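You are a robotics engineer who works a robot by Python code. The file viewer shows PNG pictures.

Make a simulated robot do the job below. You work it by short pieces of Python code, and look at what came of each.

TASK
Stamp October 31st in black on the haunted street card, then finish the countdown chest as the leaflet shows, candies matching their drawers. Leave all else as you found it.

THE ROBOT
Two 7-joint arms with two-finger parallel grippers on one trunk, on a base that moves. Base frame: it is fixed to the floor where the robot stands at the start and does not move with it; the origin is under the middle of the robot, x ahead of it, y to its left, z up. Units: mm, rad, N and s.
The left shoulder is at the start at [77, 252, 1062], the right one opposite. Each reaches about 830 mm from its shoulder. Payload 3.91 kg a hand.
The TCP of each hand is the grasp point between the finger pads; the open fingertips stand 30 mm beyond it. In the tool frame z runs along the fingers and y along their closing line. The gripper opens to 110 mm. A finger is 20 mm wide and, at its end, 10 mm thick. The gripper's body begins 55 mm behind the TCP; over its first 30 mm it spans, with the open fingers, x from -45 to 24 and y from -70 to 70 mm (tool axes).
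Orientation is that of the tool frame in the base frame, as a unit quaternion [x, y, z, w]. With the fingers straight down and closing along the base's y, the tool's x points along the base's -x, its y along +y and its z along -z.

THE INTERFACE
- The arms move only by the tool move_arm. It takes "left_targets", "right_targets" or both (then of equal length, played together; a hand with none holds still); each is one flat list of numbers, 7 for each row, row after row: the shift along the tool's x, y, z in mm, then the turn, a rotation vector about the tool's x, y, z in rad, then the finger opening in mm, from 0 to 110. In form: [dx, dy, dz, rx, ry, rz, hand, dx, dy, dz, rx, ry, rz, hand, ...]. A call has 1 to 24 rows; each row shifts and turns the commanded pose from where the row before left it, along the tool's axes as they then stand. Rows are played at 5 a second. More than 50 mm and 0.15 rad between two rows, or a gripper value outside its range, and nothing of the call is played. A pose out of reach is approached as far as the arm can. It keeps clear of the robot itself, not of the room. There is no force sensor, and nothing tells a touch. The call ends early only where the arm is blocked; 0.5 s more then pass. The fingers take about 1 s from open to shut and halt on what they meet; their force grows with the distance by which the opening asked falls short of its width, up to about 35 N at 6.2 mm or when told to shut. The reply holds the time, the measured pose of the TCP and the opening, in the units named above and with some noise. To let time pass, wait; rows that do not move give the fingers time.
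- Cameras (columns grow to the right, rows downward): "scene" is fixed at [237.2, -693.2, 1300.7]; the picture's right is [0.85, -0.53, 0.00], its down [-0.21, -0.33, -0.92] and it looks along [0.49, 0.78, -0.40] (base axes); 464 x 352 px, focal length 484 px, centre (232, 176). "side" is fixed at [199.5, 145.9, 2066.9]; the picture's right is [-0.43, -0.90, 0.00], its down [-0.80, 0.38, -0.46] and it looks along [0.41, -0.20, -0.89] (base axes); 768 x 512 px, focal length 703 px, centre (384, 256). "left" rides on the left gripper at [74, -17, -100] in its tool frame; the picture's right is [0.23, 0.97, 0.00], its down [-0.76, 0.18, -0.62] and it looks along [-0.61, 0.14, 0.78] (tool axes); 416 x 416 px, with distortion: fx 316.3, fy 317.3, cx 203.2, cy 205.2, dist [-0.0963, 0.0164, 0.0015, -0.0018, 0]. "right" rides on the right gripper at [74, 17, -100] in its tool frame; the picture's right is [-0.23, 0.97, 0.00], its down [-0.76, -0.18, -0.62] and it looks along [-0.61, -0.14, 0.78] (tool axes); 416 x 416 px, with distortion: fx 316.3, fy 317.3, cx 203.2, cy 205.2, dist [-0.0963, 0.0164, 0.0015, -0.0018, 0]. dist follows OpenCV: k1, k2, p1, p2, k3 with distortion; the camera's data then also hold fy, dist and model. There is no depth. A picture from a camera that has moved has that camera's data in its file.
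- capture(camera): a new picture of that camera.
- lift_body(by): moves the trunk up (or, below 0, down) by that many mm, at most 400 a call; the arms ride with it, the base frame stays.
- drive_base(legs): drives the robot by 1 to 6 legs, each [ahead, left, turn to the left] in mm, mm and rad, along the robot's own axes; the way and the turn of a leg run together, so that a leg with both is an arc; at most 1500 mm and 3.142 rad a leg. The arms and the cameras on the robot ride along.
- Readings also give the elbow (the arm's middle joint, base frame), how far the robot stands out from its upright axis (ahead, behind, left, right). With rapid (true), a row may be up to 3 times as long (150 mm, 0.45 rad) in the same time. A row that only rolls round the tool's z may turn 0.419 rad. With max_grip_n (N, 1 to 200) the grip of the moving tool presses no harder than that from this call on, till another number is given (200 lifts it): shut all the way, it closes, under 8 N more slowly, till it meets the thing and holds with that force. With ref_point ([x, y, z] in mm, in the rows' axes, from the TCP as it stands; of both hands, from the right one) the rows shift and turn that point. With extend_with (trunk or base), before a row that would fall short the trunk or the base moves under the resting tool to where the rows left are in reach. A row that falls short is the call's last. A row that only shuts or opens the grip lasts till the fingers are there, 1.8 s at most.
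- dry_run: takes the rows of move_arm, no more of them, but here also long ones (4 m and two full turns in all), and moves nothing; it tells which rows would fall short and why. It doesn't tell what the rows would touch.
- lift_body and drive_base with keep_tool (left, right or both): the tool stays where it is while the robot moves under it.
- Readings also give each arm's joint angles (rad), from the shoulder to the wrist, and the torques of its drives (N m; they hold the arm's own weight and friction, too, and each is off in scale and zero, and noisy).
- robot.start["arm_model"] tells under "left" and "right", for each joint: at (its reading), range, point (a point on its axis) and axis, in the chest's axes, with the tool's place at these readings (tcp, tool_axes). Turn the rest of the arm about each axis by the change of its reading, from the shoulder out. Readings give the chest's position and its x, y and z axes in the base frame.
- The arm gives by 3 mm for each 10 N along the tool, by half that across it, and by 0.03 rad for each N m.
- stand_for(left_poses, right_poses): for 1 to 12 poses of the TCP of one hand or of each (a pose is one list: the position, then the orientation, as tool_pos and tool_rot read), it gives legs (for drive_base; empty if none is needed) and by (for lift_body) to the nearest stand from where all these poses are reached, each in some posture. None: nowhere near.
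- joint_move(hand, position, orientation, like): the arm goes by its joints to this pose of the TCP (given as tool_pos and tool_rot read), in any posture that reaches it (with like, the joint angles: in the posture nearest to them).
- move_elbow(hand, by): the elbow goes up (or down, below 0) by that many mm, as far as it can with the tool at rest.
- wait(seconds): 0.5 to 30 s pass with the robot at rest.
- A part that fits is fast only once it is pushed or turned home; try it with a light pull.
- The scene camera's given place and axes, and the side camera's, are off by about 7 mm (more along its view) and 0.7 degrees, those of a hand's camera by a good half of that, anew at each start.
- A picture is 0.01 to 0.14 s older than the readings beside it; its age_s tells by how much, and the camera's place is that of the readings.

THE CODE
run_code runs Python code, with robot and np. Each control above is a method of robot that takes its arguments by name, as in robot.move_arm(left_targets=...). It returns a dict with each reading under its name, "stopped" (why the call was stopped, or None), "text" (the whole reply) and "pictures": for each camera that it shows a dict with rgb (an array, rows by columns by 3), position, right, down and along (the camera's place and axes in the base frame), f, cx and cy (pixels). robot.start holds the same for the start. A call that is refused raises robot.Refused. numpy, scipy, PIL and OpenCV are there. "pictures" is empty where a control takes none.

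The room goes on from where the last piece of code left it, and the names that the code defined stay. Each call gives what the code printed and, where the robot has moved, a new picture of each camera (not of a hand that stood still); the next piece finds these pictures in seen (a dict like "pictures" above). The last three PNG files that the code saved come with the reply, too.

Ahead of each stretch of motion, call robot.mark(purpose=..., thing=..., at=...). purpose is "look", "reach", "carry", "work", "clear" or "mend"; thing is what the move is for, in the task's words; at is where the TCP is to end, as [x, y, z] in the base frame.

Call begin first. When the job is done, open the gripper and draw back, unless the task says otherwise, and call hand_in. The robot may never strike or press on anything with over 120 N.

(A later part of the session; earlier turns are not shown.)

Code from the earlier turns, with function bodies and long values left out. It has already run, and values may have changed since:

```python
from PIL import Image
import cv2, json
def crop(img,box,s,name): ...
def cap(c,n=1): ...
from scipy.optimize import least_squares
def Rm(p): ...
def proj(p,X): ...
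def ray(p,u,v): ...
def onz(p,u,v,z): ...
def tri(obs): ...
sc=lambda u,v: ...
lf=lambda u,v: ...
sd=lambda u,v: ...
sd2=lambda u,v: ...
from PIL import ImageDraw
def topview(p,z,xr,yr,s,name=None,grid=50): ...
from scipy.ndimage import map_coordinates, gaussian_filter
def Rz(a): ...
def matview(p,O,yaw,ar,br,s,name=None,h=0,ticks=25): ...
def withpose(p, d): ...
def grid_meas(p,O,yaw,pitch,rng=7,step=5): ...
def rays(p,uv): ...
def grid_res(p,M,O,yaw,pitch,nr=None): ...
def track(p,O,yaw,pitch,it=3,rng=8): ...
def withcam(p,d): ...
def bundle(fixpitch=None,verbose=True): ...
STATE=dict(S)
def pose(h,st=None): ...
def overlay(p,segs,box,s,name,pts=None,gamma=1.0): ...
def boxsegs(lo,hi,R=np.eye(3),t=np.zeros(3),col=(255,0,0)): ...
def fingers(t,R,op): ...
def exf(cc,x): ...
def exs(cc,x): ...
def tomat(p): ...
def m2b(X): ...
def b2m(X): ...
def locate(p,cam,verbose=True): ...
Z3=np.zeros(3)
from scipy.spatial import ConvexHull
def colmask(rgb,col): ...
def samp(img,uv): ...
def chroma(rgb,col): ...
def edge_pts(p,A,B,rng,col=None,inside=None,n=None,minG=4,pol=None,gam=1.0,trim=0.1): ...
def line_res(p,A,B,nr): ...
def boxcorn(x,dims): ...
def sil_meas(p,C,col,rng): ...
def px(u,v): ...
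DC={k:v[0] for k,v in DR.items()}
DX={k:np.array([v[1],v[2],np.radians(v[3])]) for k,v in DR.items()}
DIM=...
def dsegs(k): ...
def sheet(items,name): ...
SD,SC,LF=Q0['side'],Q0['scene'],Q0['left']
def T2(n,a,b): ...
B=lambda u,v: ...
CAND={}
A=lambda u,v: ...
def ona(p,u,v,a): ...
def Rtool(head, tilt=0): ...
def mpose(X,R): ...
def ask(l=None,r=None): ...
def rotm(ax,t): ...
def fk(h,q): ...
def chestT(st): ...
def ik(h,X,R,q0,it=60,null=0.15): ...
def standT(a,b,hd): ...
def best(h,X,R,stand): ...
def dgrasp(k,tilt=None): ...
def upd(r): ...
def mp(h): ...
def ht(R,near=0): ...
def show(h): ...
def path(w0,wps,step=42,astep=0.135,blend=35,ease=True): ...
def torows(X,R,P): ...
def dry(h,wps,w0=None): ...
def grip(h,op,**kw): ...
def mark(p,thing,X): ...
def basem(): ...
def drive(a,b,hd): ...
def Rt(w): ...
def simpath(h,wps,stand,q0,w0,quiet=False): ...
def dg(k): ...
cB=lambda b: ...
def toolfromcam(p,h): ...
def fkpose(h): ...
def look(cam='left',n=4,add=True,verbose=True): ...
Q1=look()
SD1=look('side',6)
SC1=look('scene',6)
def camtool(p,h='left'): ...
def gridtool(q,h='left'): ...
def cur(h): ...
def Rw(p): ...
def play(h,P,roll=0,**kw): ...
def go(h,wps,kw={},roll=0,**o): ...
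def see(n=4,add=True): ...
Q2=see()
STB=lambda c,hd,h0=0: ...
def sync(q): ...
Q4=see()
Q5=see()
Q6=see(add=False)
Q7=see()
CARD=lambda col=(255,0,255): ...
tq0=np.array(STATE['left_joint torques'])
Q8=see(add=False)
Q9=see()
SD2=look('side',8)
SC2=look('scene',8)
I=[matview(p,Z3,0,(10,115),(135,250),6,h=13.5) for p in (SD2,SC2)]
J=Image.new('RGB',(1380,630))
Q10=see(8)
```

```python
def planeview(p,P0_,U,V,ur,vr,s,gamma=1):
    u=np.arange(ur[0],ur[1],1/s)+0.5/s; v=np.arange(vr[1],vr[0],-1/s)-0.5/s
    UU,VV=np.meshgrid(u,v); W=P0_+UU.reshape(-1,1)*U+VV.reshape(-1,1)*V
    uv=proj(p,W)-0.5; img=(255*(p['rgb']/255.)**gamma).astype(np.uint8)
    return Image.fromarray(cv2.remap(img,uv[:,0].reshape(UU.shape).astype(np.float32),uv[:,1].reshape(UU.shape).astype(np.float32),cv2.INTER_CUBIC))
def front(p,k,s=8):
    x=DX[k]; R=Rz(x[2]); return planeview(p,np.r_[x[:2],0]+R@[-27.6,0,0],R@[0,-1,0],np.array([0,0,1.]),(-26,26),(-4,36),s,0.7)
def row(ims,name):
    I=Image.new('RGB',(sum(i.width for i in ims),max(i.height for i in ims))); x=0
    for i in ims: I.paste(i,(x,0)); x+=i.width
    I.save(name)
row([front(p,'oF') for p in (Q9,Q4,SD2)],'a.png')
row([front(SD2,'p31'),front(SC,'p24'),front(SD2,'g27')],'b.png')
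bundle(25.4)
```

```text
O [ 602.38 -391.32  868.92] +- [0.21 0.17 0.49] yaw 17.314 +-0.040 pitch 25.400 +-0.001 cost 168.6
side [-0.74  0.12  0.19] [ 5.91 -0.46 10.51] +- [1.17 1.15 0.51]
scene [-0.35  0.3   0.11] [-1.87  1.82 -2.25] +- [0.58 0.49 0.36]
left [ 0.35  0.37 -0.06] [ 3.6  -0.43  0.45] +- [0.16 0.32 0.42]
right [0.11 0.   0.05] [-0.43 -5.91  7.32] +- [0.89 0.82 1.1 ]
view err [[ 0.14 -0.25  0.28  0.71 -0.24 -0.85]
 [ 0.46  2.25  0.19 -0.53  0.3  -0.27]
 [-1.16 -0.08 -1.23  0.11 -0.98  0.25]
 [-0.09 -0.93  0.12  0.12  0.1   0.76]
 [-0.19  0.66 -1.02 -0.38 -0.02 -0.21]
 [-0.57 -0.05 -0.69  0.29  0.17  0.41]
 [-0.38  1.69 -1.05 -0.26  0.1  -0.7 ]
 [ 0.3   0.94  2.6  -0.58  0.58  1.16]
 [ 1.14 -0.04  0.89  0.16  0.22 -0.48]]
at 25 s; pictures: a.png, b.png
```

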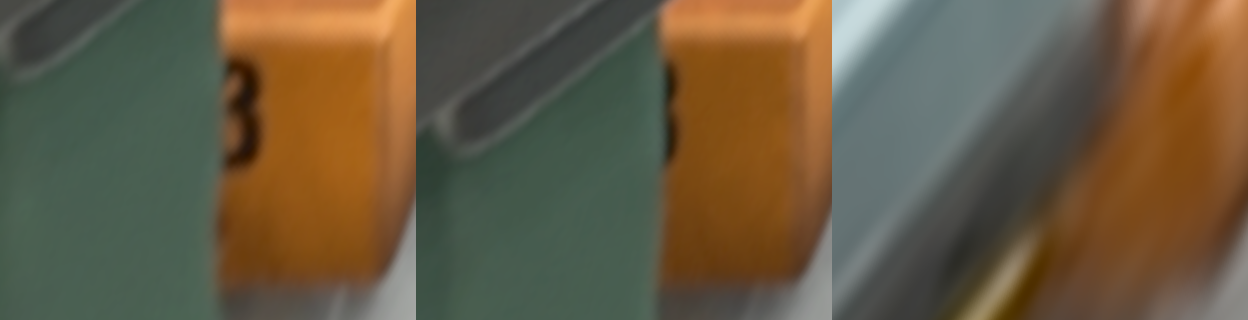

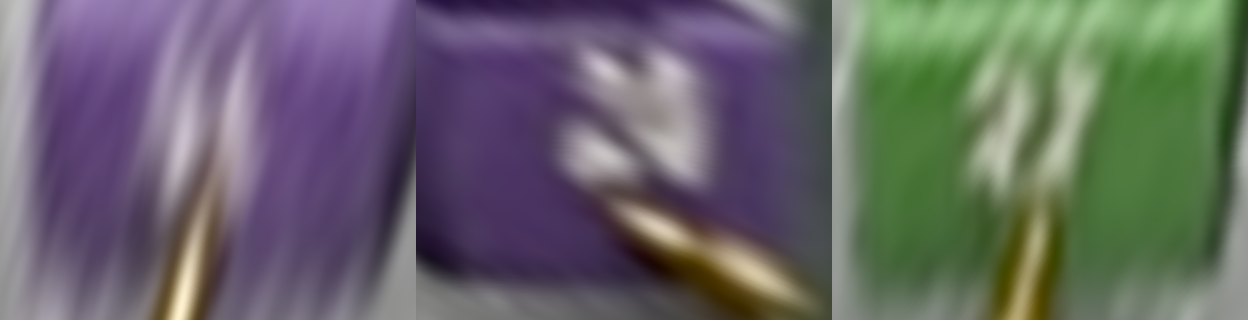

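```python
def ball_meas(p,X,r,col,rng):
    if 'flt' not in p: p['flt']=p['rgb'].astype(float)
    d=X-p['position']; D=np.linalg.norm(d); c=Rm(p)@d
    if c[2]<30 or np.abs(c[:2]/c[2]).max()>0.75: return np.zeros((0,3))
    d/=D; e1=np.cross(d,[0,0.3,1]); e1/=np.linalg.norm(e1); e2=np.cross(d,e1); out=[]; H,W=p['rgb'].shape[:2]
    o=np.arange(-rng-3,rng+3.01,0.25); c0=proj(p,X)[0]
    for t in np.arange(24)*np.pi/12:
        u=proj(p,X+r*(np.cos(t)*e1+np.sin(t)*e2))[0]; n=(u-c0)/np.linalg.norm(u-c0)
        if u.min()<rng+3 or u[0]>W-rng-3 or u[1]>H-rng-3: continue
        v=gaussian_filter(samp(p['flt'],u+o[:,None]*n),(2,0),mode='nearest'); G=np.linalg.norm(np.gradient(v,0.25,axis=0),axis=1); b=None
        for k in range(12,len(o)-12):
            if G[k]>=G[k-1] and G[k]>G[k+1] and G[k]>4 and colmask(v[k-8],col) and v[k+12].max()>60 and np.ptp(v[k+12])<0.2*v[k+12].max() and (b is None or G[k]>G[b]): b=k
        if b: out.append(u+o[b]*n)
    if not out: return np.zeros((0,3))
    n=rays(p,np.array(out))@Rm(p); return n/np.linalg.norm(n,axis=1)[:,None]
def fit_candy(k,views,fixh=None):
    x=np.r_[CAND[k],10.4]
    if fixh: x[2]=fixh
    for rng in (5,2.5):
        Ms=[(p,ball_meas(p,x[:3],x[3],k[0],rng)) for p in views]; Ms=[m for m in Ms if len(m[1])>5]
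        if not Ms: print(k,'not seen'); return
        def f(y): return np.concatenate([(np.linalg.norm(np.cross(n,y[:3]-p['position']),axis=1)-y[3])/np.linalg.norm(y[:3]-p['position'])*p['f'] for p,n in Ms]+([[(y[2]-fixh)*10]] if fixh else []))
        x=least_squares(f,x,loss='cauchy',f_scale=0.5).x
    print(k,x,[len(m[1]) for m in Ms]); CAND[k]=x[:3]
ALLV=[SD,SC,LF,Q1,SD1,SC1,Q2,Q5,Q6,Q7,Q8,Q10,SD2]
for k in CAND: fit_candy(k,ALLV)
def fit_drawer(k,views,rngs=(4,2),verbose=True):
    x=DX[k].copy()
    for rng in rngs:
        ms=sum([sil_meas(p,boxcorn(x,DIM),DC[k],rng) for p in views],[])
        def f(y):
            C=boxcorn(y,DIM); return np.concatenate([line_res(p,C[i],C[j],nr) for p,i,j,nr in ms]+[(y-DX[k])*[.05,.05,1]])
        s=least_squares(f,x,loss='cauchy',f_scale=0.5); x=s.x
    if verbose: print(k,x[:2],np.degrees(x[2]).round(1),'moved',x[:2]-DX[k][:2],np.degrees(x[2]-DX[k][2]).round(1),len(s.fun),np.median(np.abs(s.fun)).round(2))
    DX[k]=x
for k in DX: fit_drawer(k,ALLV+[Q9])
def cpose(X,hd,tilt,op,up=0):
    return np.r_[np.array(X,float)-(25+up)*Rtool(hd,tilt)[:,2],hd,tilt,op]
dry('left',[cpose(CAND['p_r'],0,10,40),cpose(CAND['p_r']+[0,0,50],0,10,40),cpose((171,550,70),27.4,15,20),cpose((171,550,18),27.4,15,20),cpose((171,550,70),27.4,15,20),np.r_[dg('p31'),60],(160,559,70,0,30,40),(262,559,66,0,30,40)])
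```

```text
g_r [10.43 68.37 10.37 10.07] [24, 24, 6, 18, 19]
o_r [118.18  14.41  10.56  10.  ] [24, 24, 6, 20, 14]
o_mid [158.48 308.66  10.     9.77] [24, 21, 14, 23, 23, 20, 24]
p_r [298.87 247.12  10.05   9.95] [24, 24, 20, 24, 9, 13]
p_m [315.97 354.66  10.42   9.89] [24, 18, 8, 17, 17, 24]
o_l [345.38 451.45   9.57   9.97] [24, 24, 24, 24, 24]
p_l [307.24 480.73  10.83   9.97] [24, 15, 24, 15, 24]
g_l [181.37 652.87  53.46   9.73] [24, 24, 24]
g_m [ 31.25 326.92  13.4    9.75] [23, 24, 24]
oF [316.62  60.31] -99.4 moved [-0.21  0.2 ] 0.0 356 0.22
g27 [155.58 206.11] -68.2 moved [0.1  0.14] 0.5 264 0.32
g25 [229.82 319.22] -11.1 moved [-0.03 -0.87] 0.9 158 0.21
oM [219.68 408.2 ] -118.2 moved [0.15 0.1 ] 0.4 150 0.2
p31 [170.8  550.25] -62.8 moved [-0.67  0.18] -0.2 158 0.32
p26 [113.06 372.34] -37.1 moved [ 0.05 -0.02] 0.0 109 0.23
g29 [114.47 468.7 ] 162.1 moved [-0.04  0.11] -0.6 156 0.36
p24 [ 29.21 526.27] 115.8 moved [-0.34 -0.11] 0.3 195 0.32
oL [121.54 663.57] -63.1 moved [-0.31 -0.38] -0.0 182 0.28
9 rows: every row is in reach
at 25 s; pictures: scene, side
```

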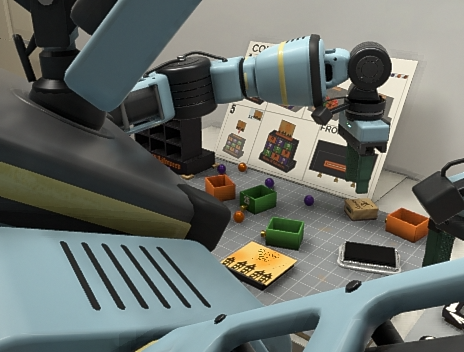

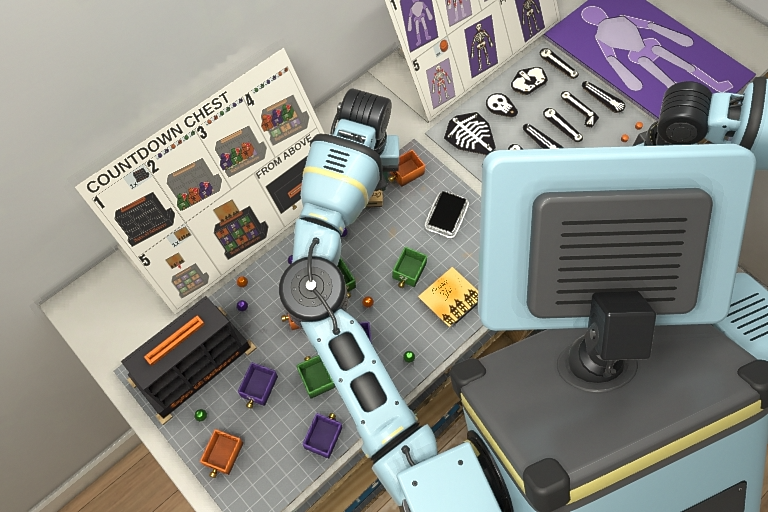

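```python
CAND['g_l']=np.array([197.3,653.8,10]); fit_candy('g_l',ALLV,10); fit_candy('g_m',ALLV,10)
for k in CAND: CAND[k][2]=10
GF=12
def pick_candy(k,hd,via=(),tilt=0,op=42,name=None):
    c=CAND[k]; w=cpose(c,hd,tilt,op,-1 if tilt<5 else 0.5); mark('reach',name or {'p':'purple','g':'green','o':'orange'}[k[0]]+' candy',w)
    u=w.copy(); u[2]+=48; m=w.copy(); m[2]+=6
    P=np.vstack([path(cur('left'),list(via)+[u,m],blend=22),w])
    play('left',P); show('left'); q=see()
    return q
q=pick_candy('p_r',-28)
fit_candy('p_r',[q],10)
overlay(q,fingers(*gridtool(q),42),(60,20,340,290),4,'a.png',gamma=0.8);
```

```text
g_l [196.93 654.    10.    10.1 ] [24, 24, 24]
g_m [ 32.65 325.66  10.     9.91] [23, 24, 24]
left [296.27 250.08  33.48] head/tilt/roll [-28.22   0.     0.  ] open 42.0 q [ 2.17  0.54 -1.55  1.39  1.6  -1.62  0.69] elbow [153. 524. 209.] t 26.3
left (27, np.float64(0.032), array([0.06, 0.01, 0.06]), array([ 0.35, -0.62,  1.52]))
 cmd  [298.87 247.12  34.  ] [-28.   0.   0.]
 cam  [297.11 248.55  32.36] [-28.12  -0.01  -0.03]
 grid [297.47 248.12  33.85] [-28.05  -0.04   0.03]
p_r [298.86 247.27  10.     9.74] [13]
at 26 s; pictures: scene, left, side, a.png
```

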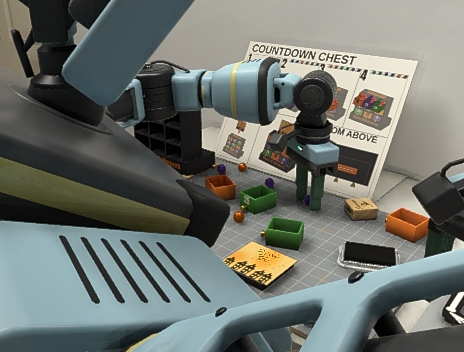

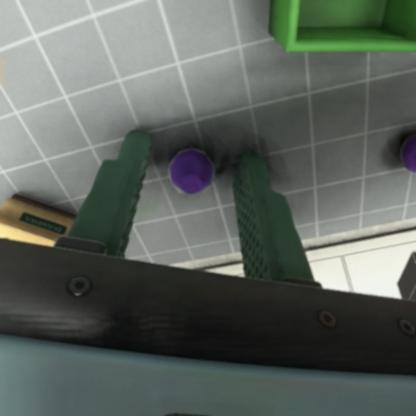

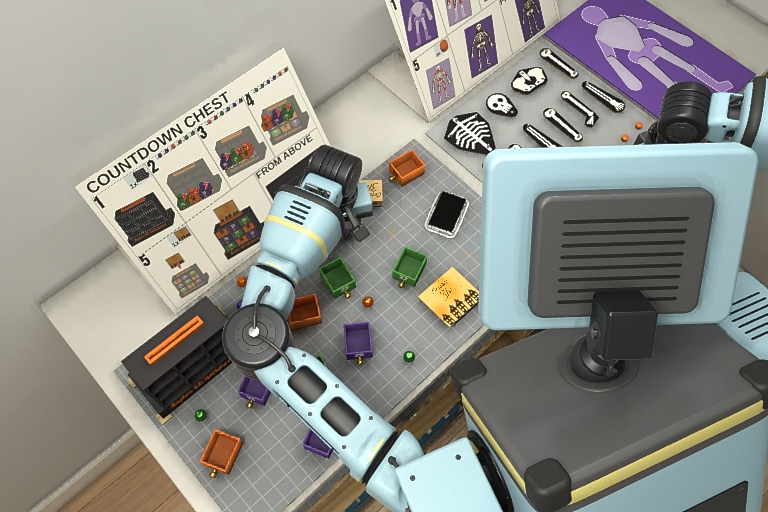

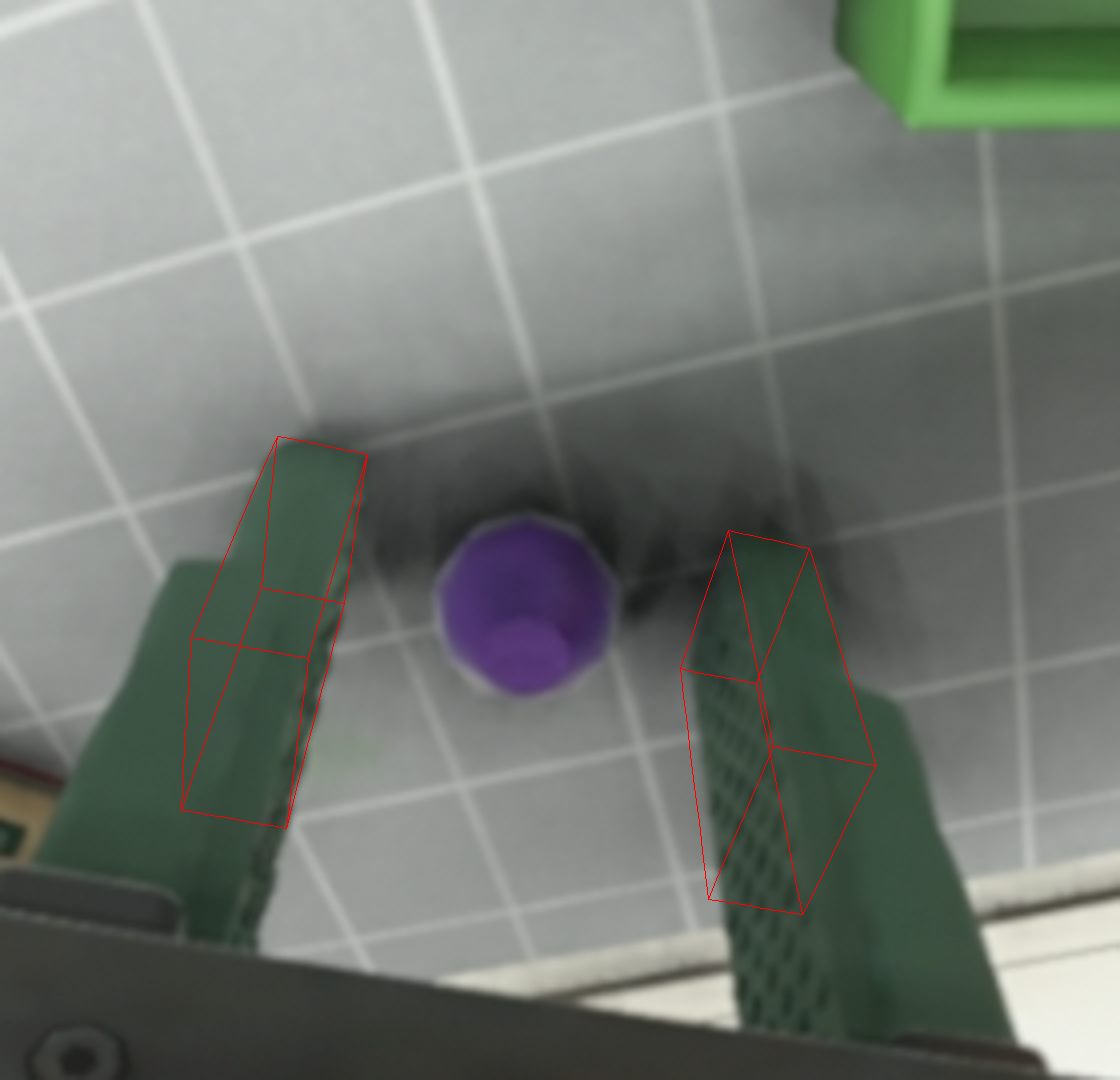

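```python
r=grip('left',0,max_grip_n=GF)
def over(k,hd,tilt,z,op=0): return cpose((*DX[k][:2],z),hd,tilt,op,-1)
hd=np.degrees(DX['p31'][2])+90
mark('carry','purple candy into drawer 31',over('p31',hd,15,19))
c=cur('left')
go('left',[(c[0],c[1],86,c[3],0,0),(185,490,88,hd-4,14,0),over('p31',hd,15,60),over('p31',hd,15,46)],blend=20)
Q11=see(6)
fit_drawer('p31',[Q11,SD2,SD1])
overlay(Q11,dsegs('p31'),(0,0,416,300),3.5,'a.png',gamma=0.6);
```

```text
left [296.3  249.86  33.38] head/tilt/roll [-28.22   0.01  -0.11] open 20.0 q [ 2.17  0.54 -1.55  1.39  1.6  -1.62  0.69] elbow [153. 524. 209.] t 28.4
left [166.73 548.24  68.08] head/tilt/roll [27.33 14.87 -0.39] open 19.9 q [ 2.27  1.56 -1.48  2.33  1.46 -1.73  1.56] elbow [-41. 784. 198.] t 31.0
left (36, np.float64(0.052), array([0.01, 0.04, 0.01]), array([-0.68, -1.63,  0.07]))
 cmd  [165.27 547.41  69.18] [27.19 15.    0.  ]
 cam  [166.89 548.72  67.99] [27.44 14.91 -0.34]
 grid [166.15 547.11  68.01] [27.45 14.88 -0.32]
p31 [171.34 549.63] -63.0 moved [ 0.55 -0.62] -0.2 136 0.26
at 31 s; pictures: scene, left, side, a.png
```

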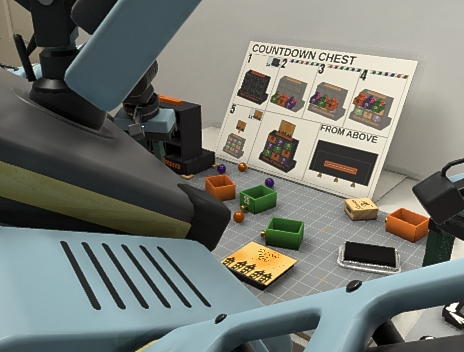

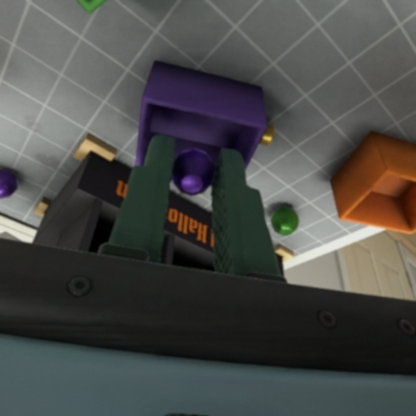

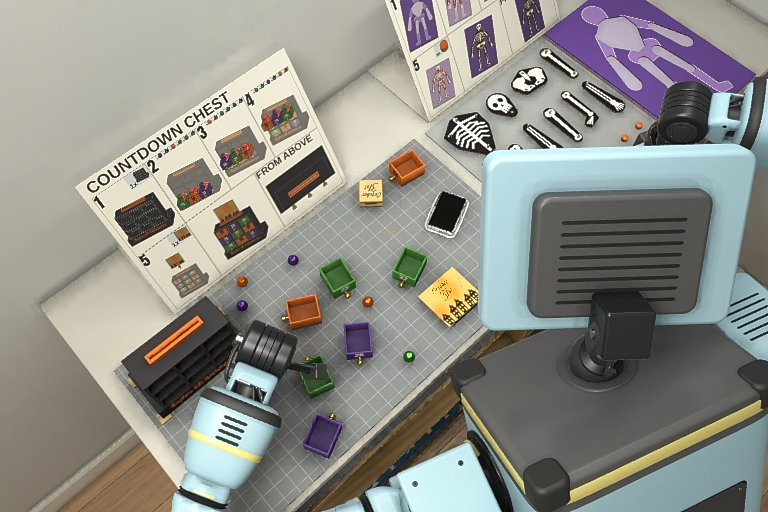

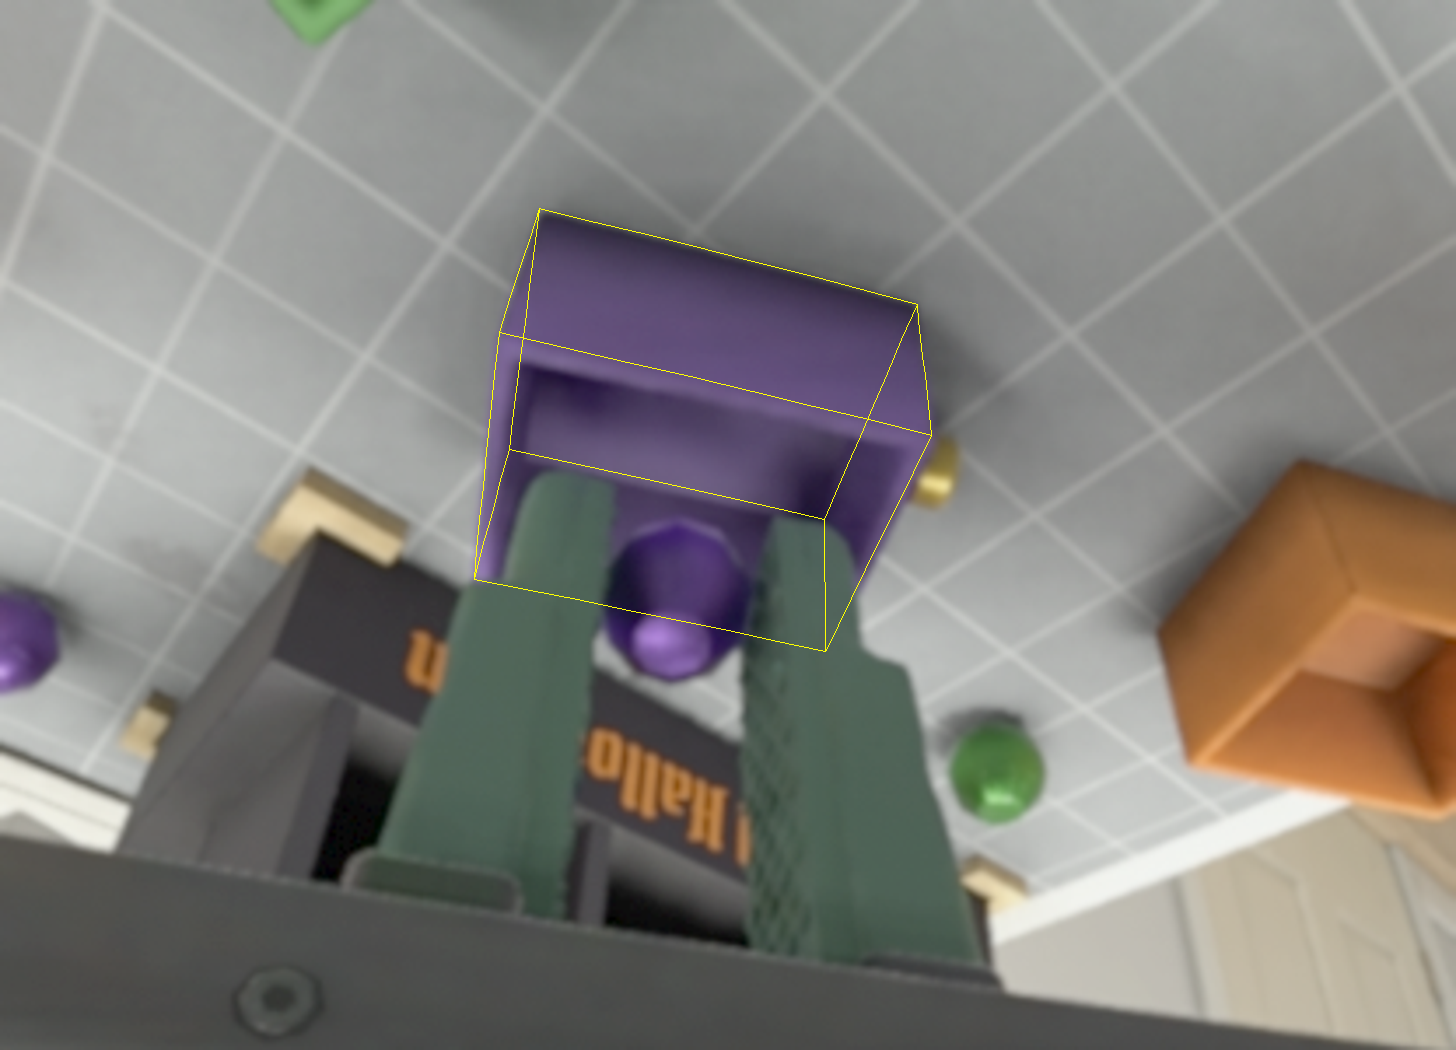

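```python
def dgw(k,op=60,hd0=None):
    w=dg(k)
    if hd0 is not None: w[3]+=360*np.round((hd0-w[3])/360)
    return np.r_[w,op]
def put_candy(k,hd,tilt,corr=np.zeros(3)):
    w=over(k,hd,tilt,19.5); w[:3]+=corr; c=cur('left')
    play('left',np.array([c+(w-c)*t for t in (0.45,0.85,1.0)]))
    mark('clear','candy',w+[0,0,35,0,0,0]); grip('left',24.5)
    return w
w=put_candy('p31',hd,15)
g=dgw('p31'); mark('reach','drawer 31',g)
back=lambda g,d,up:g+np.r_[-d*np.cos(np.radians(g[3])),-d*np.sin(np.radians(g[3])),up,0,0,0]
go('left',[(w[0],w[1],76,hd,15,24.5),(142,562,84,-15,27,50),back(g,12,36),g],blend=14)
Q12=see(6)
fit_drawer('p31',[Q12])
overlay(Q12,dsegs('p31'),(0,0,416,300),3.5,'a.png',gamma=0.7);
row([front(Q12,'p31'),front(Q12,'oM')],'b.png')
```

```text
left [167.41 547.72  41.68] head/tilt/roll [27.35 14.92 -0.29] open 24.7 q [ 2.21  1.57 -1.52  2.34  1.4  -1.66  1.57] elbow [-38. 789. 196.] t 32.5
left [156.28 579.89  36.58] head/tilt/roll [-63.06  30.02  -0.18] open 59.6 q [ 2.35  1.93 -1.7   2.21  1.81 -1.22 -0.52] elbow [-151.  816.  168.] t 36.1
left (11, np.float64(0.012), array([-0.  , -0.07,  0.16]), array([-0.94,  0.77, -0.86]))
 cmd  [157.03 577.69  35.  ] [-62.98  30.     0.  ]
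 cam  [157.12 577.6   36.85] [-63.02  29.91  -0.16]
 grid [156.5  578.55  36.08] [-62.86  29.95  -0.1 ]
p31 [171.99 547.14] -63.2 moved [ 0.65 -2.49] -0.2 37 0.07
at 36 s; pictures: scene, left, side, a.png, b.png
```

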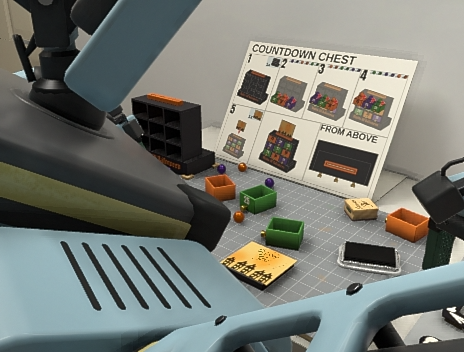

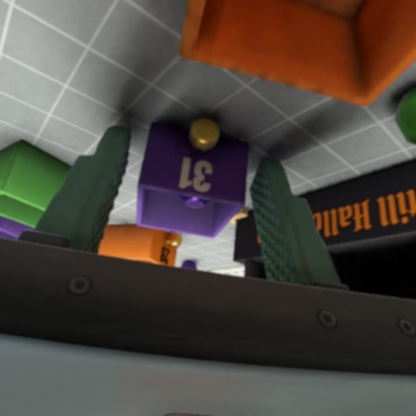

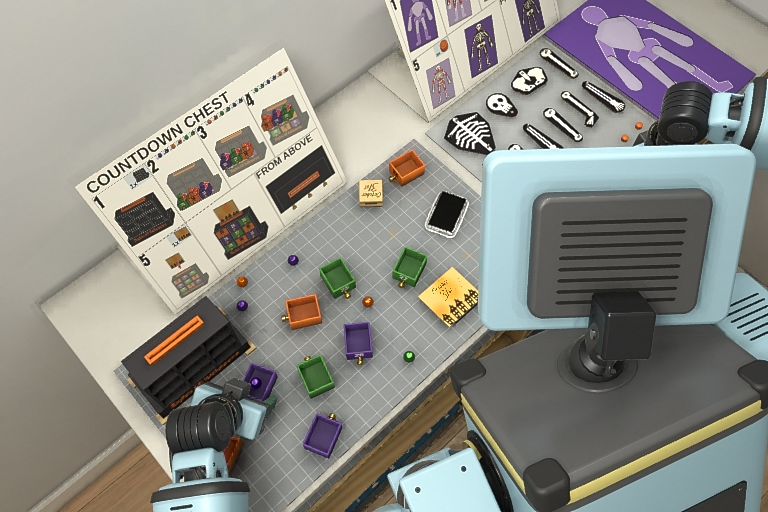

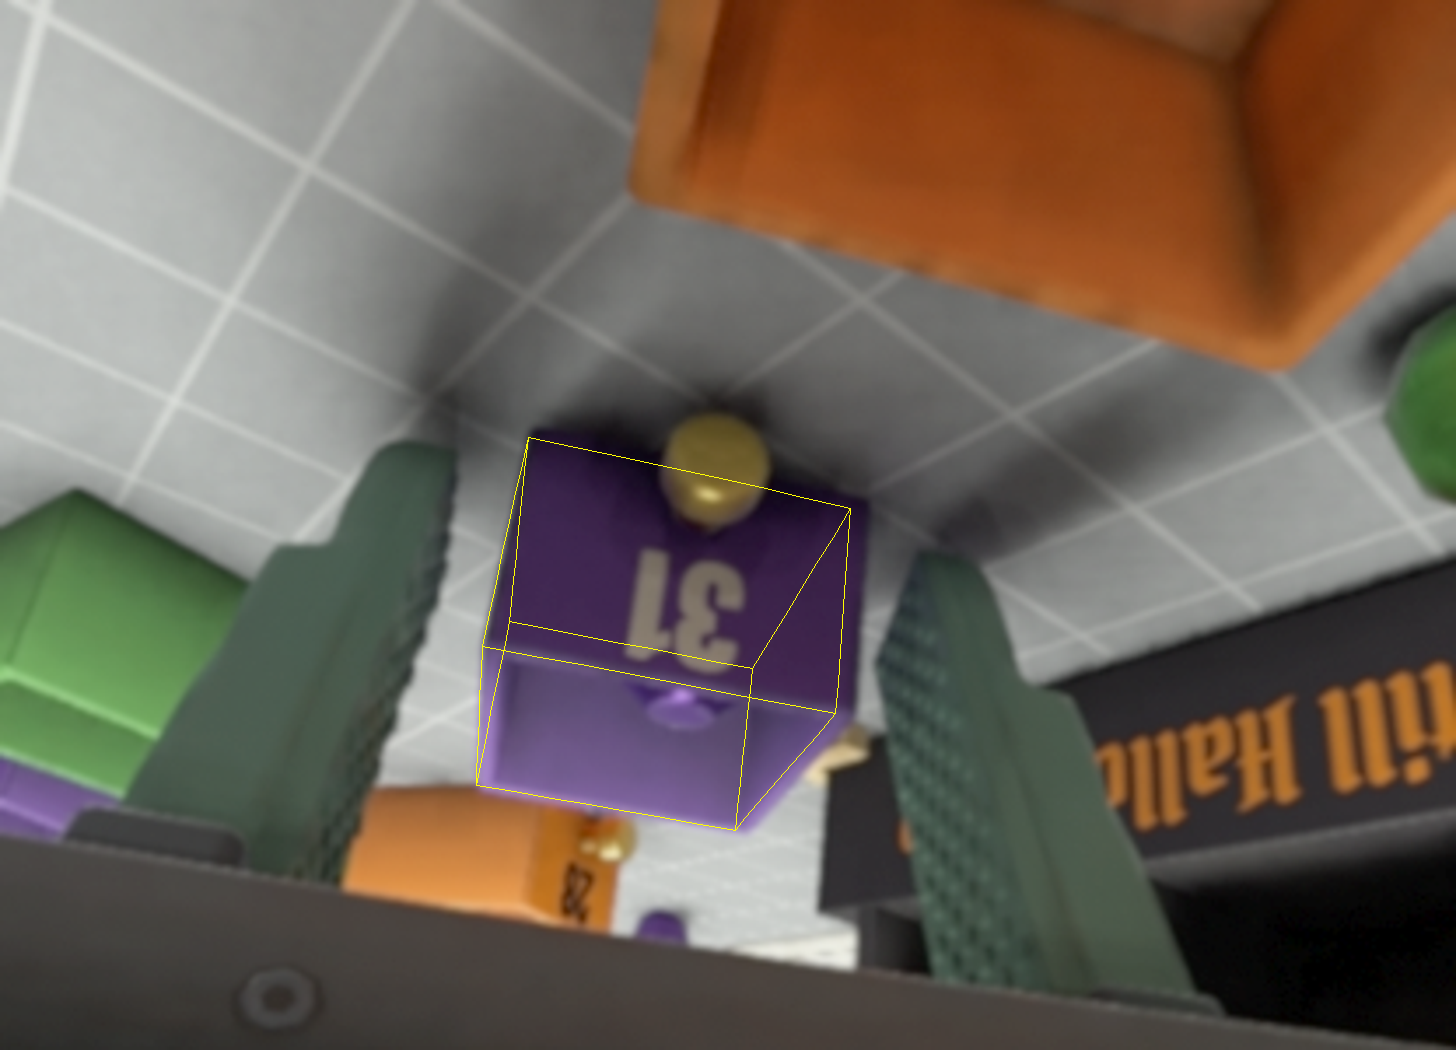

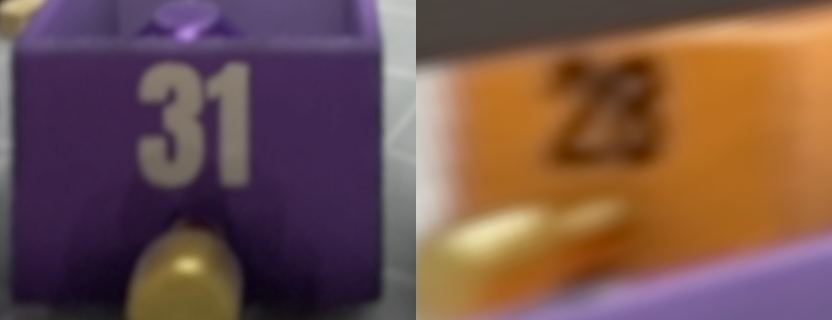

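```python
DX['p31']=np.array([171.3,549.7,np.radians(-63.0)])
grip('left',30,max_grip_n=GF)
Q13=see(8)
SC3=look('scene',8); SD3=look('side',8)
overlay(Q13,[],(110,100,290,260),7,'a.png',gamma=0.6)
overlay(SC3,[],(125,85,225,185),12,'b.png',gamma=0.55);
```

```text
left [156.5  579.92  36.48] head/tilt/roll [-63.06  30.02  -0.18] open 45.8 q [ 2.35  1.93 -1.7   2.21  1.81 -1.22 -0.52] elbow [-151.  816.  168.] t 37.5
left (16, np.float64(0.053), array([ 0.02, -0.06,  0.11]), array([-0.63,  0.53, -0.6 ]))
 cmd  [157.03 577.69  35.  ] [-62.98  30.     0.  ]
 cam  [157.26 577.69  36.84] [-63.01  29.9   -0.15]
 grid [156.86 578.35  36.27] [-62.91  29.91  -0.09]
scene (112, np.float64(0.038), array([ 0.01,  0.  , -0.03]), array([ 0.03,  0.38, -0.15]))
side (335, np.float64(0.034), array([0.02, 0.01, 0.01]), array([ 0.16, -0.54,  0.32]))
at 38 s; pictures: scene, left, side, a.png, b.png
```

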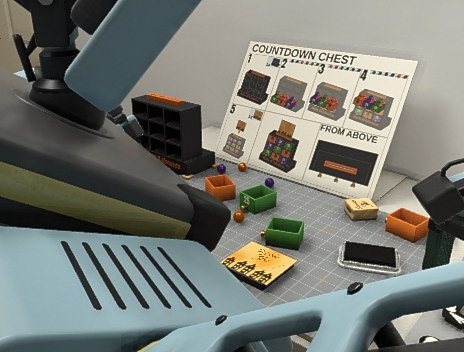

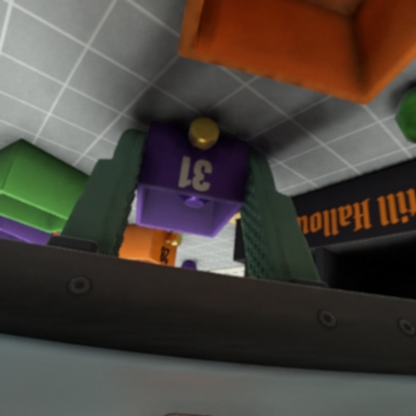

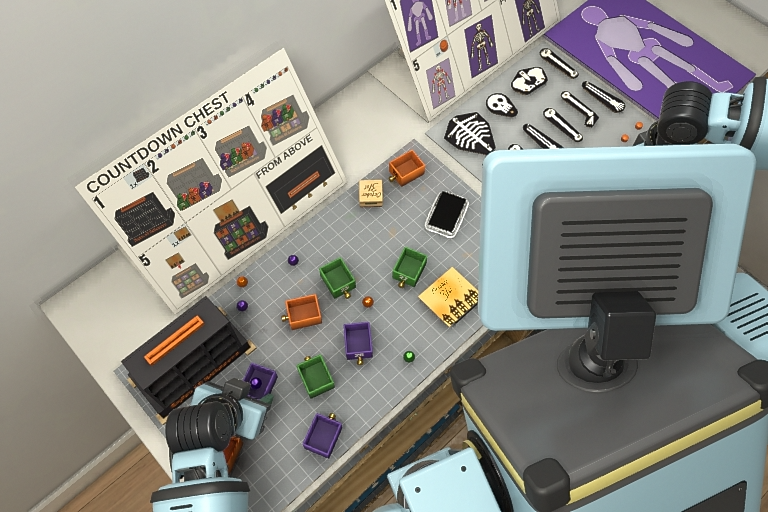

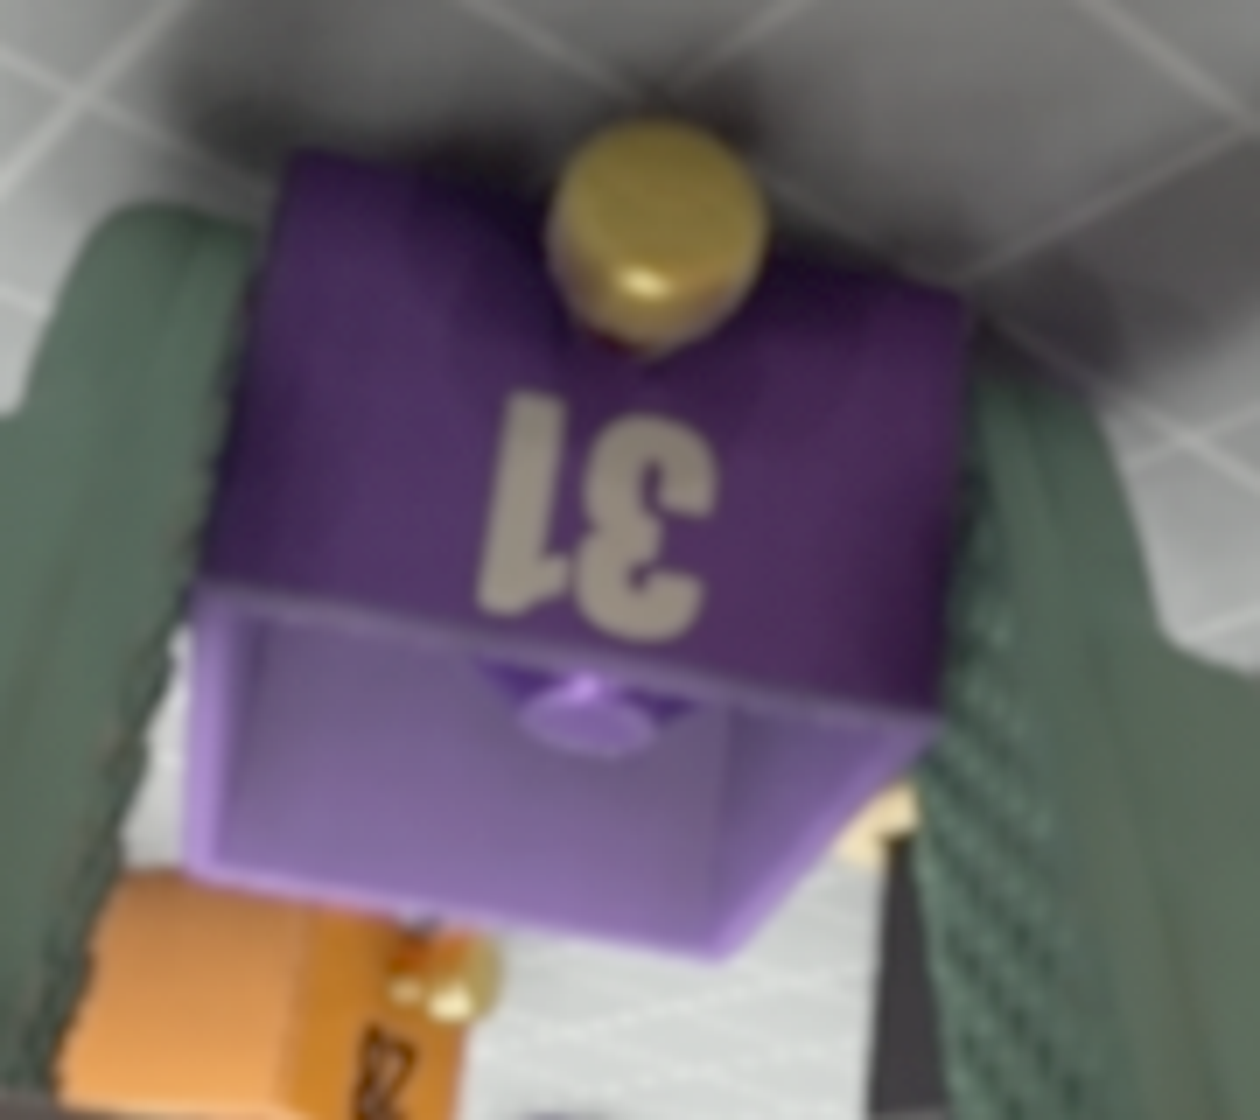

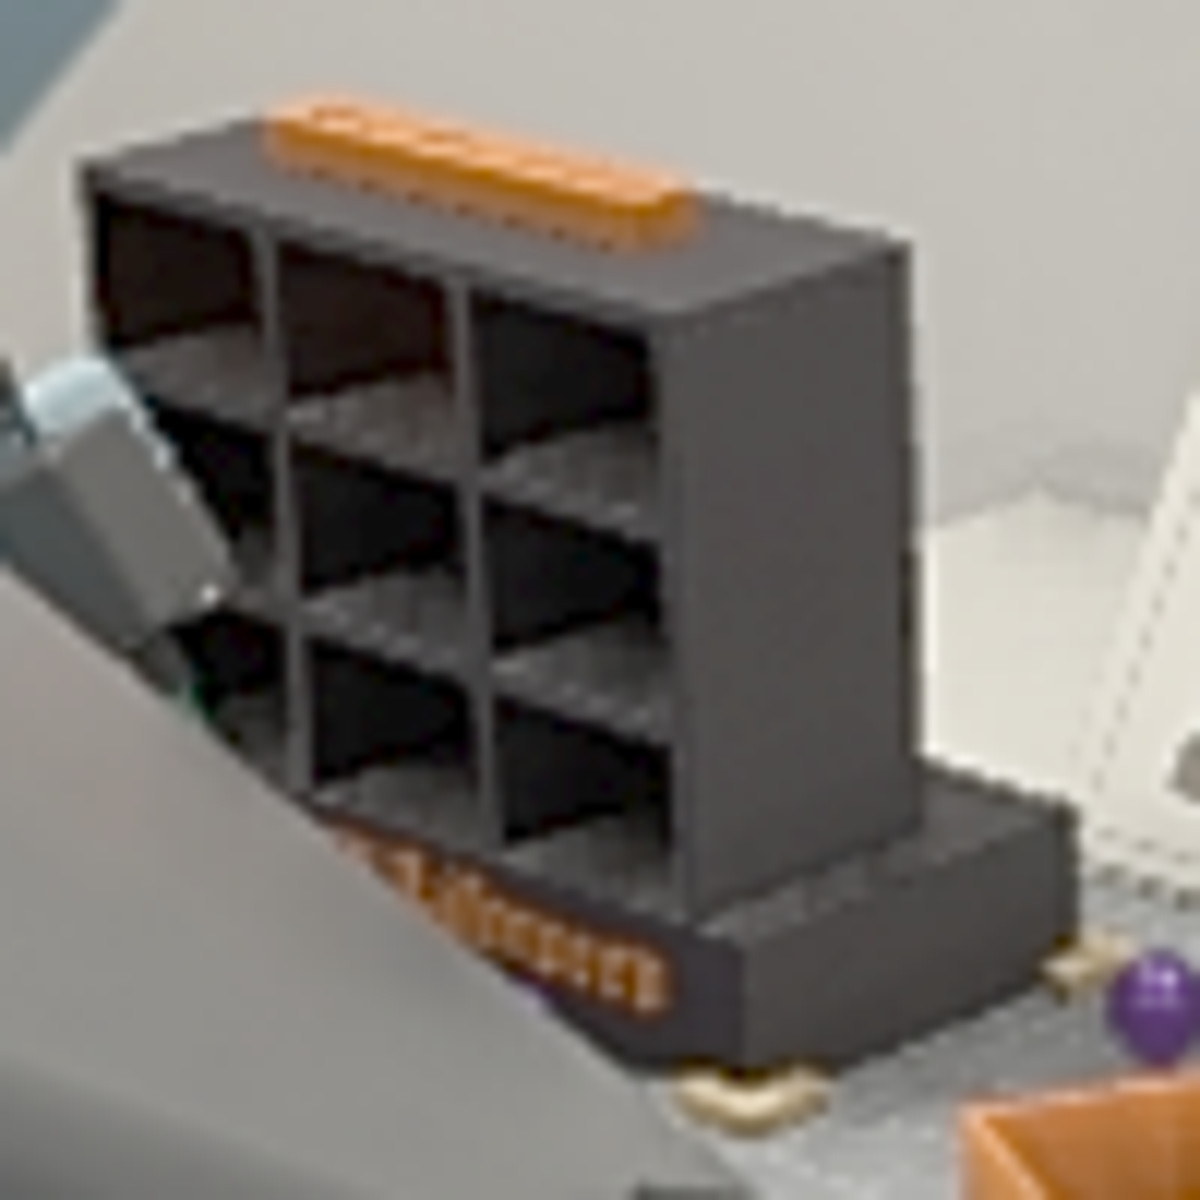

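```python
pts=[(290,148),(972,297),(196,590),(942,722),(183,878),(727,966)]
uv=np.array(pts)/7+[110,100]
def dcorn(d): L,W,H=d; return np.array([(0,-W/2,0),(0,W/2,0),(0,-W/2,H),(0,W/2,H),(L,-W/2,H),(L,W/2,H)])
s=least_squares(lambda x:(proj(Q13,dcorn(x[3:])@Rz(x[2]).T+[x[0],x[1],0])-uv).ravel(),[158,574,-1.1,56,46,31]); print(s.x,np.degrees(s.x[2]),s.fun)
def sil_meas(p,C,col,rng,gam=2.2):
    c=(C-p['position'])@Rm(p).T
    if c[:,2].min()<20: return []
    uv=c[:,:2]/c[:,2:]; hv=ConvexHull(uv).vertices; ms=[]
    if np.abs(uv).max()>1.1: return []
    for i,j in zip(hv,np.roll(hv,1)):
        e=edge_pts(p,C[i],C[j],rng,col,inside=proj(p,C.mean(0))[0],gam=gam,minG=2)
        if e: ms.append((p,i,j,rays(p,np.array(e))))
    return ms
def edge_pts(p,A,B,rng,col=None,inside=None,n=None,minG=4,pol=None,gam=1.0,trim=0.1,ts=None):
    if 'flt' not in p: p['flt']=p['rgb'].astype(float)
    img=p['flt']; H,W=img.shape[:2]
    c=(np.array([A,B])-p['position'])@Rm(p).T
    if c[:,2].min()<20 or (np.abs(c[:,:2])/c[:,2:]).max()>1.1: return []
    e=proj(p,[A,B]); ln=np.linalg.norm(e[1]-e[0])
    if ln<4: return []
    n=n or int(np.clip(ln/2.5,3,14)); ts=np.linspace(trim,1-trim,n) if ts is None else np.array(ts); X=A+ts[:,None]*(B-A)
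    uv=proj(p,X); d=proj(p,X+0.01*(B-A))-uv; d/=np.linalg.norm(d,axis=1)[:,None]; nn=np.c_[-d[:,1],d[:,0]]
    if inside is not None: nn*=np.sign(((uv-inside)*nn).sum(1))[:,None]
    o=np.arange(-rng-3,rng+3.01,0.25); out=[]
    for k in range(len(ts)):
        if uv[k].min()<rng+2 or uv[k,0]>W-rng-2 or uv[k,1]>H-rng-2: continue
        v=np.mean([samp(img,uv[k]+o[:,None]*nn[k]+s*d[k]) for s in(-0.7,0,0.7)],0)
        vl=gaussian_filter(255*(v/255)**gam,(2,0),mode='nearest'); dv=np.gradient(vl,0.25,axis=0)
        G=np.linalg.norm(dv,axis=1) if pol is None else dv.mean(1)*pol*1.7
        best=None
        for t in range(12,len(o)-12):
            if G[t]>=G[t-1] and G[t]>G[t+1] and G[t]>minG:
                if col and not(colmask(v[t-10],col) and not colmask(v[t+12],col) and v[t+12].max()>60 and np.ptp(v[t+12])<0.2*v[t+12].max()): continue
                if best is None or G[t]>G[best]: best=t
        if best is None: continue
        t=best; dd=0.5*(G[t-1]-G[t+1])/(G[t-1]-2*G[t]+G[t+1]); out.append(uv[k]+(o[t]+0.25*dd)*nn[k])
    return out
keys=list(DX); D0=DIM.copy(); VV=[SD,SC,LF,Q1,SD1,Q2,Q5,Q6,Q10,Q11,SD2]
for rng in (4,2):
    MS={k:sum([sil_meas(p,boxcorn(DX[k],DIM),DC[k],rng) for p in VV],[]) for k in keys}
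    def f(x):
        r=[]
        for n,k in enumerate(keys):
            C=boxcorn(x[3+3*n:6+3*n],x[:3]); r+=[line_res(p,C[i],C[j],nr) for p,i,j,nr in MS[k]]
        return np.concatenate(r)
    s=least_squares(f,np.r_[DIM,np.concatenate([DX[k] for k in keys])],loss='cauchy',f_scale=0.4); DIM=s.x[:3]
    for n,k in enumerate(keys): DX[k]=s.x[3+3*n:6+3*n]
    print(DIM,np.median(np.abs(s.fun)),len(s.fun))
for k in keys: print(k,DX[k][:2],np.degrees(DX[k][2]).round(1))
def cfront(p,a=239.3,s=5,g=0.55,hr=(-5,160),br=(505,715)):
    I=planeview(p,np.array([a,0,0]),np.array([0,-1.,0]),np.array([0,0,1.]),(-br[1],-br[0]),hr,s,g); d=ImageDraw.Draw(I)
    for b in range(br[0]+5,br[1],10): u=(br[1]-b)*s; d.line([(u,0),(u,8)],fill='red'); d.text((u-8,9),str(b),fill='red')
    for h in range(0,hr[1],10): v=(hr[1]-h)*s; d.line([(0,v),(8,v)],fill='red'); d.text((10,v-5),str(h),fill='red')
    return I
cfront(SC3,s=6).save('a.png'); row([cfront(Q11,s=4,hr=(-5,80)),cfront(Q13,s=4,hr=(-5,80))],'b.png')
```

```text
[159.44 574.46  -1.1   56.54  45.48  31.23] -62.865518943788224 [ 0.11  0.07 -0.24 -0.06 -0.22 -0.71  0.07  0.7   0.4  -0.32 -0.02  0.37]
[55.79 45.06 31.37] 0.246490328249247 1649
[55.78 45.04 31.41] 0.21827239413419558 1653
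oF [316.94  60.18] -99.2
g27 [155.4  206.05] -68.2
g25 [229.34 318.61] -11.5
oM [219.6  407.97] -118.7
p31 [171.56 550.  ] -62.9
p26 [112.77 372.75] -36.8
g29 [114.48 468.87] 162.4
p24 [ 29.49 526.05] 115.4
oL [121.78 664.  ] -63.4
at 38 s; pictures: a.png, b.png
```

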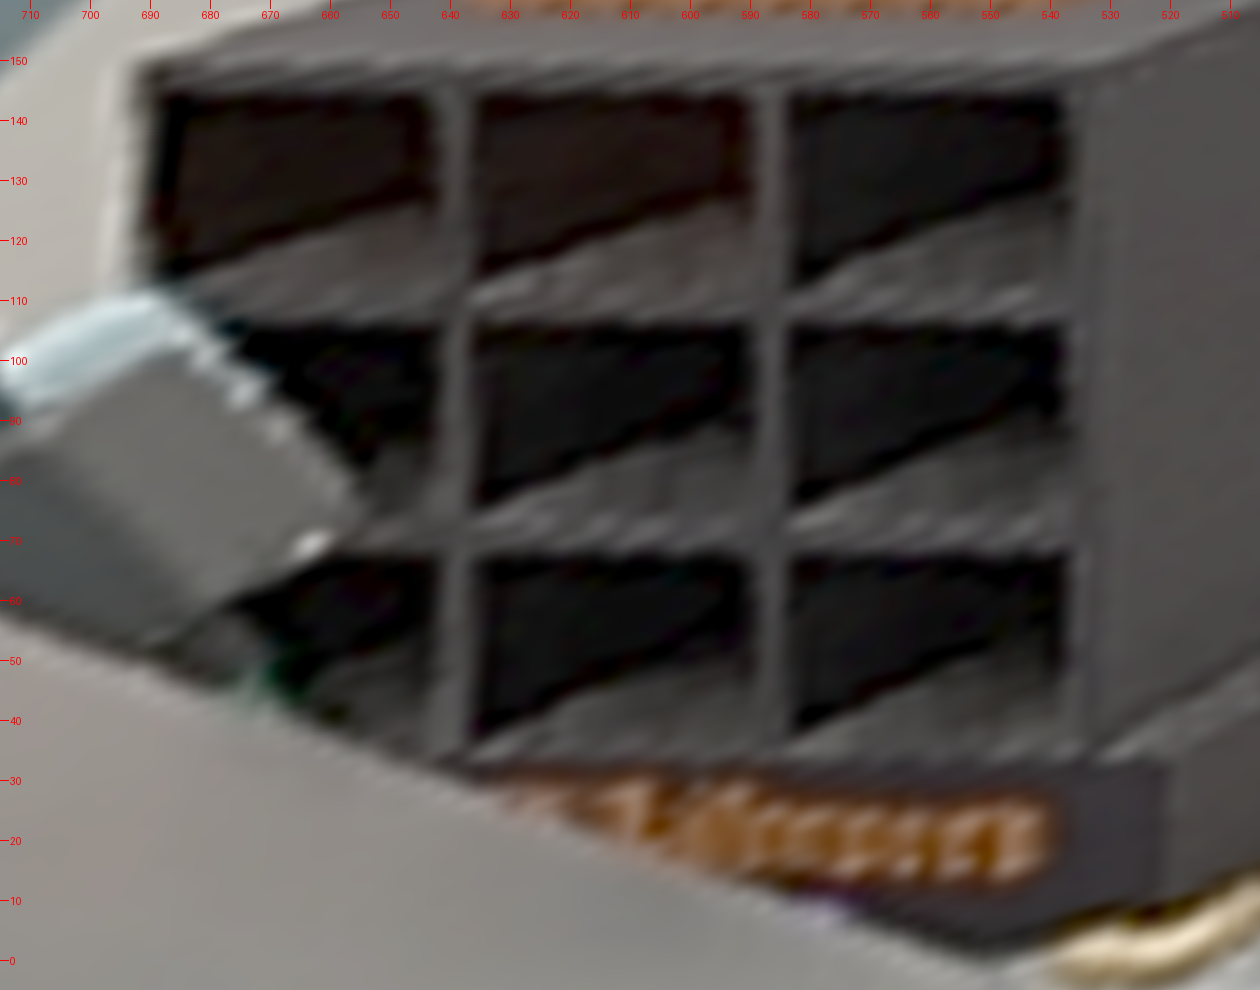

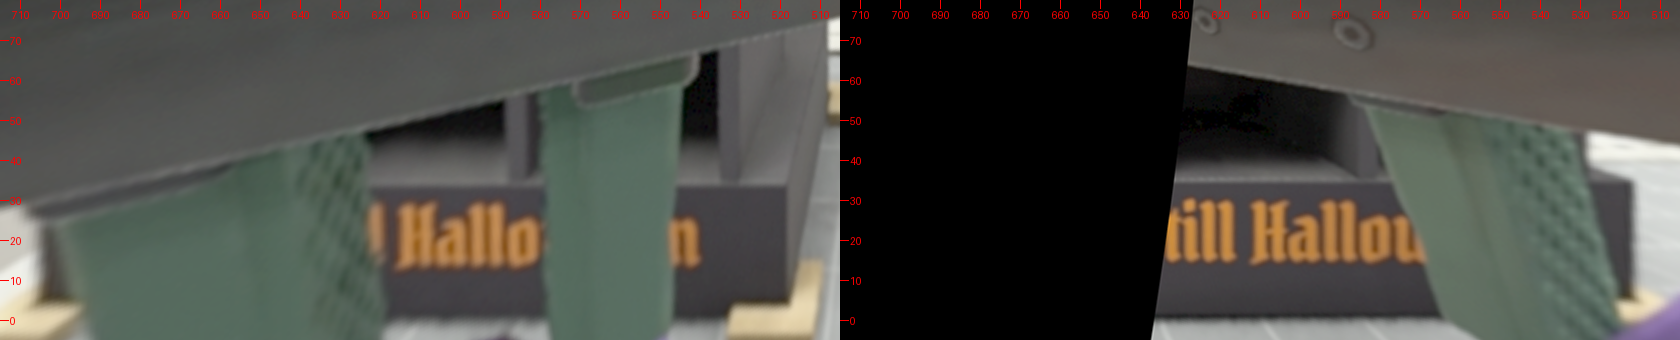

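```python
DIM=np.array([56.2,45.6,31.5])
mark('carry','drawer 31 into the bottom right cell',(205,559,72))
c=cur('left')
go('left',[(c[0],c[1],66,c[3],30,30),(157,560,78,-8,30,30),(166,558.5,72,0,30,30)],blend=16)
Q14=see(8)
overlay(Q14,[],(0,60,416,300),3.6,'a.png',gamma=0.5)
cfront(Q14,a=238,s=7,hr=(-5,100),g=0.5).save('b.png')
```

```text
left [166.03 561.45  72.38] head/tilt/roll [-0.19 30.22 -0.1 ] open 45.8 q [ 2.27  1.78 -1.5   2.49  1.26 -1.45  1.04] elbow [-107.  811.  189.] t 40.0
left (51, np.float64(0.036), array([-0.04,  0.1 , -0.15]), array([-0.23, -0.67,  0.03]))
 cmd  [166.  558.5  72. ] [ 0. 30.  0.]
 cam  [165.55 560.9   71.65] [ 0.07 30.24 -0.04]
 grid [165.28 559.89  71.46] [-0.09 30.14 -0.07]
at 40 s; pictures: scene, left, side, a.png, b.png
```

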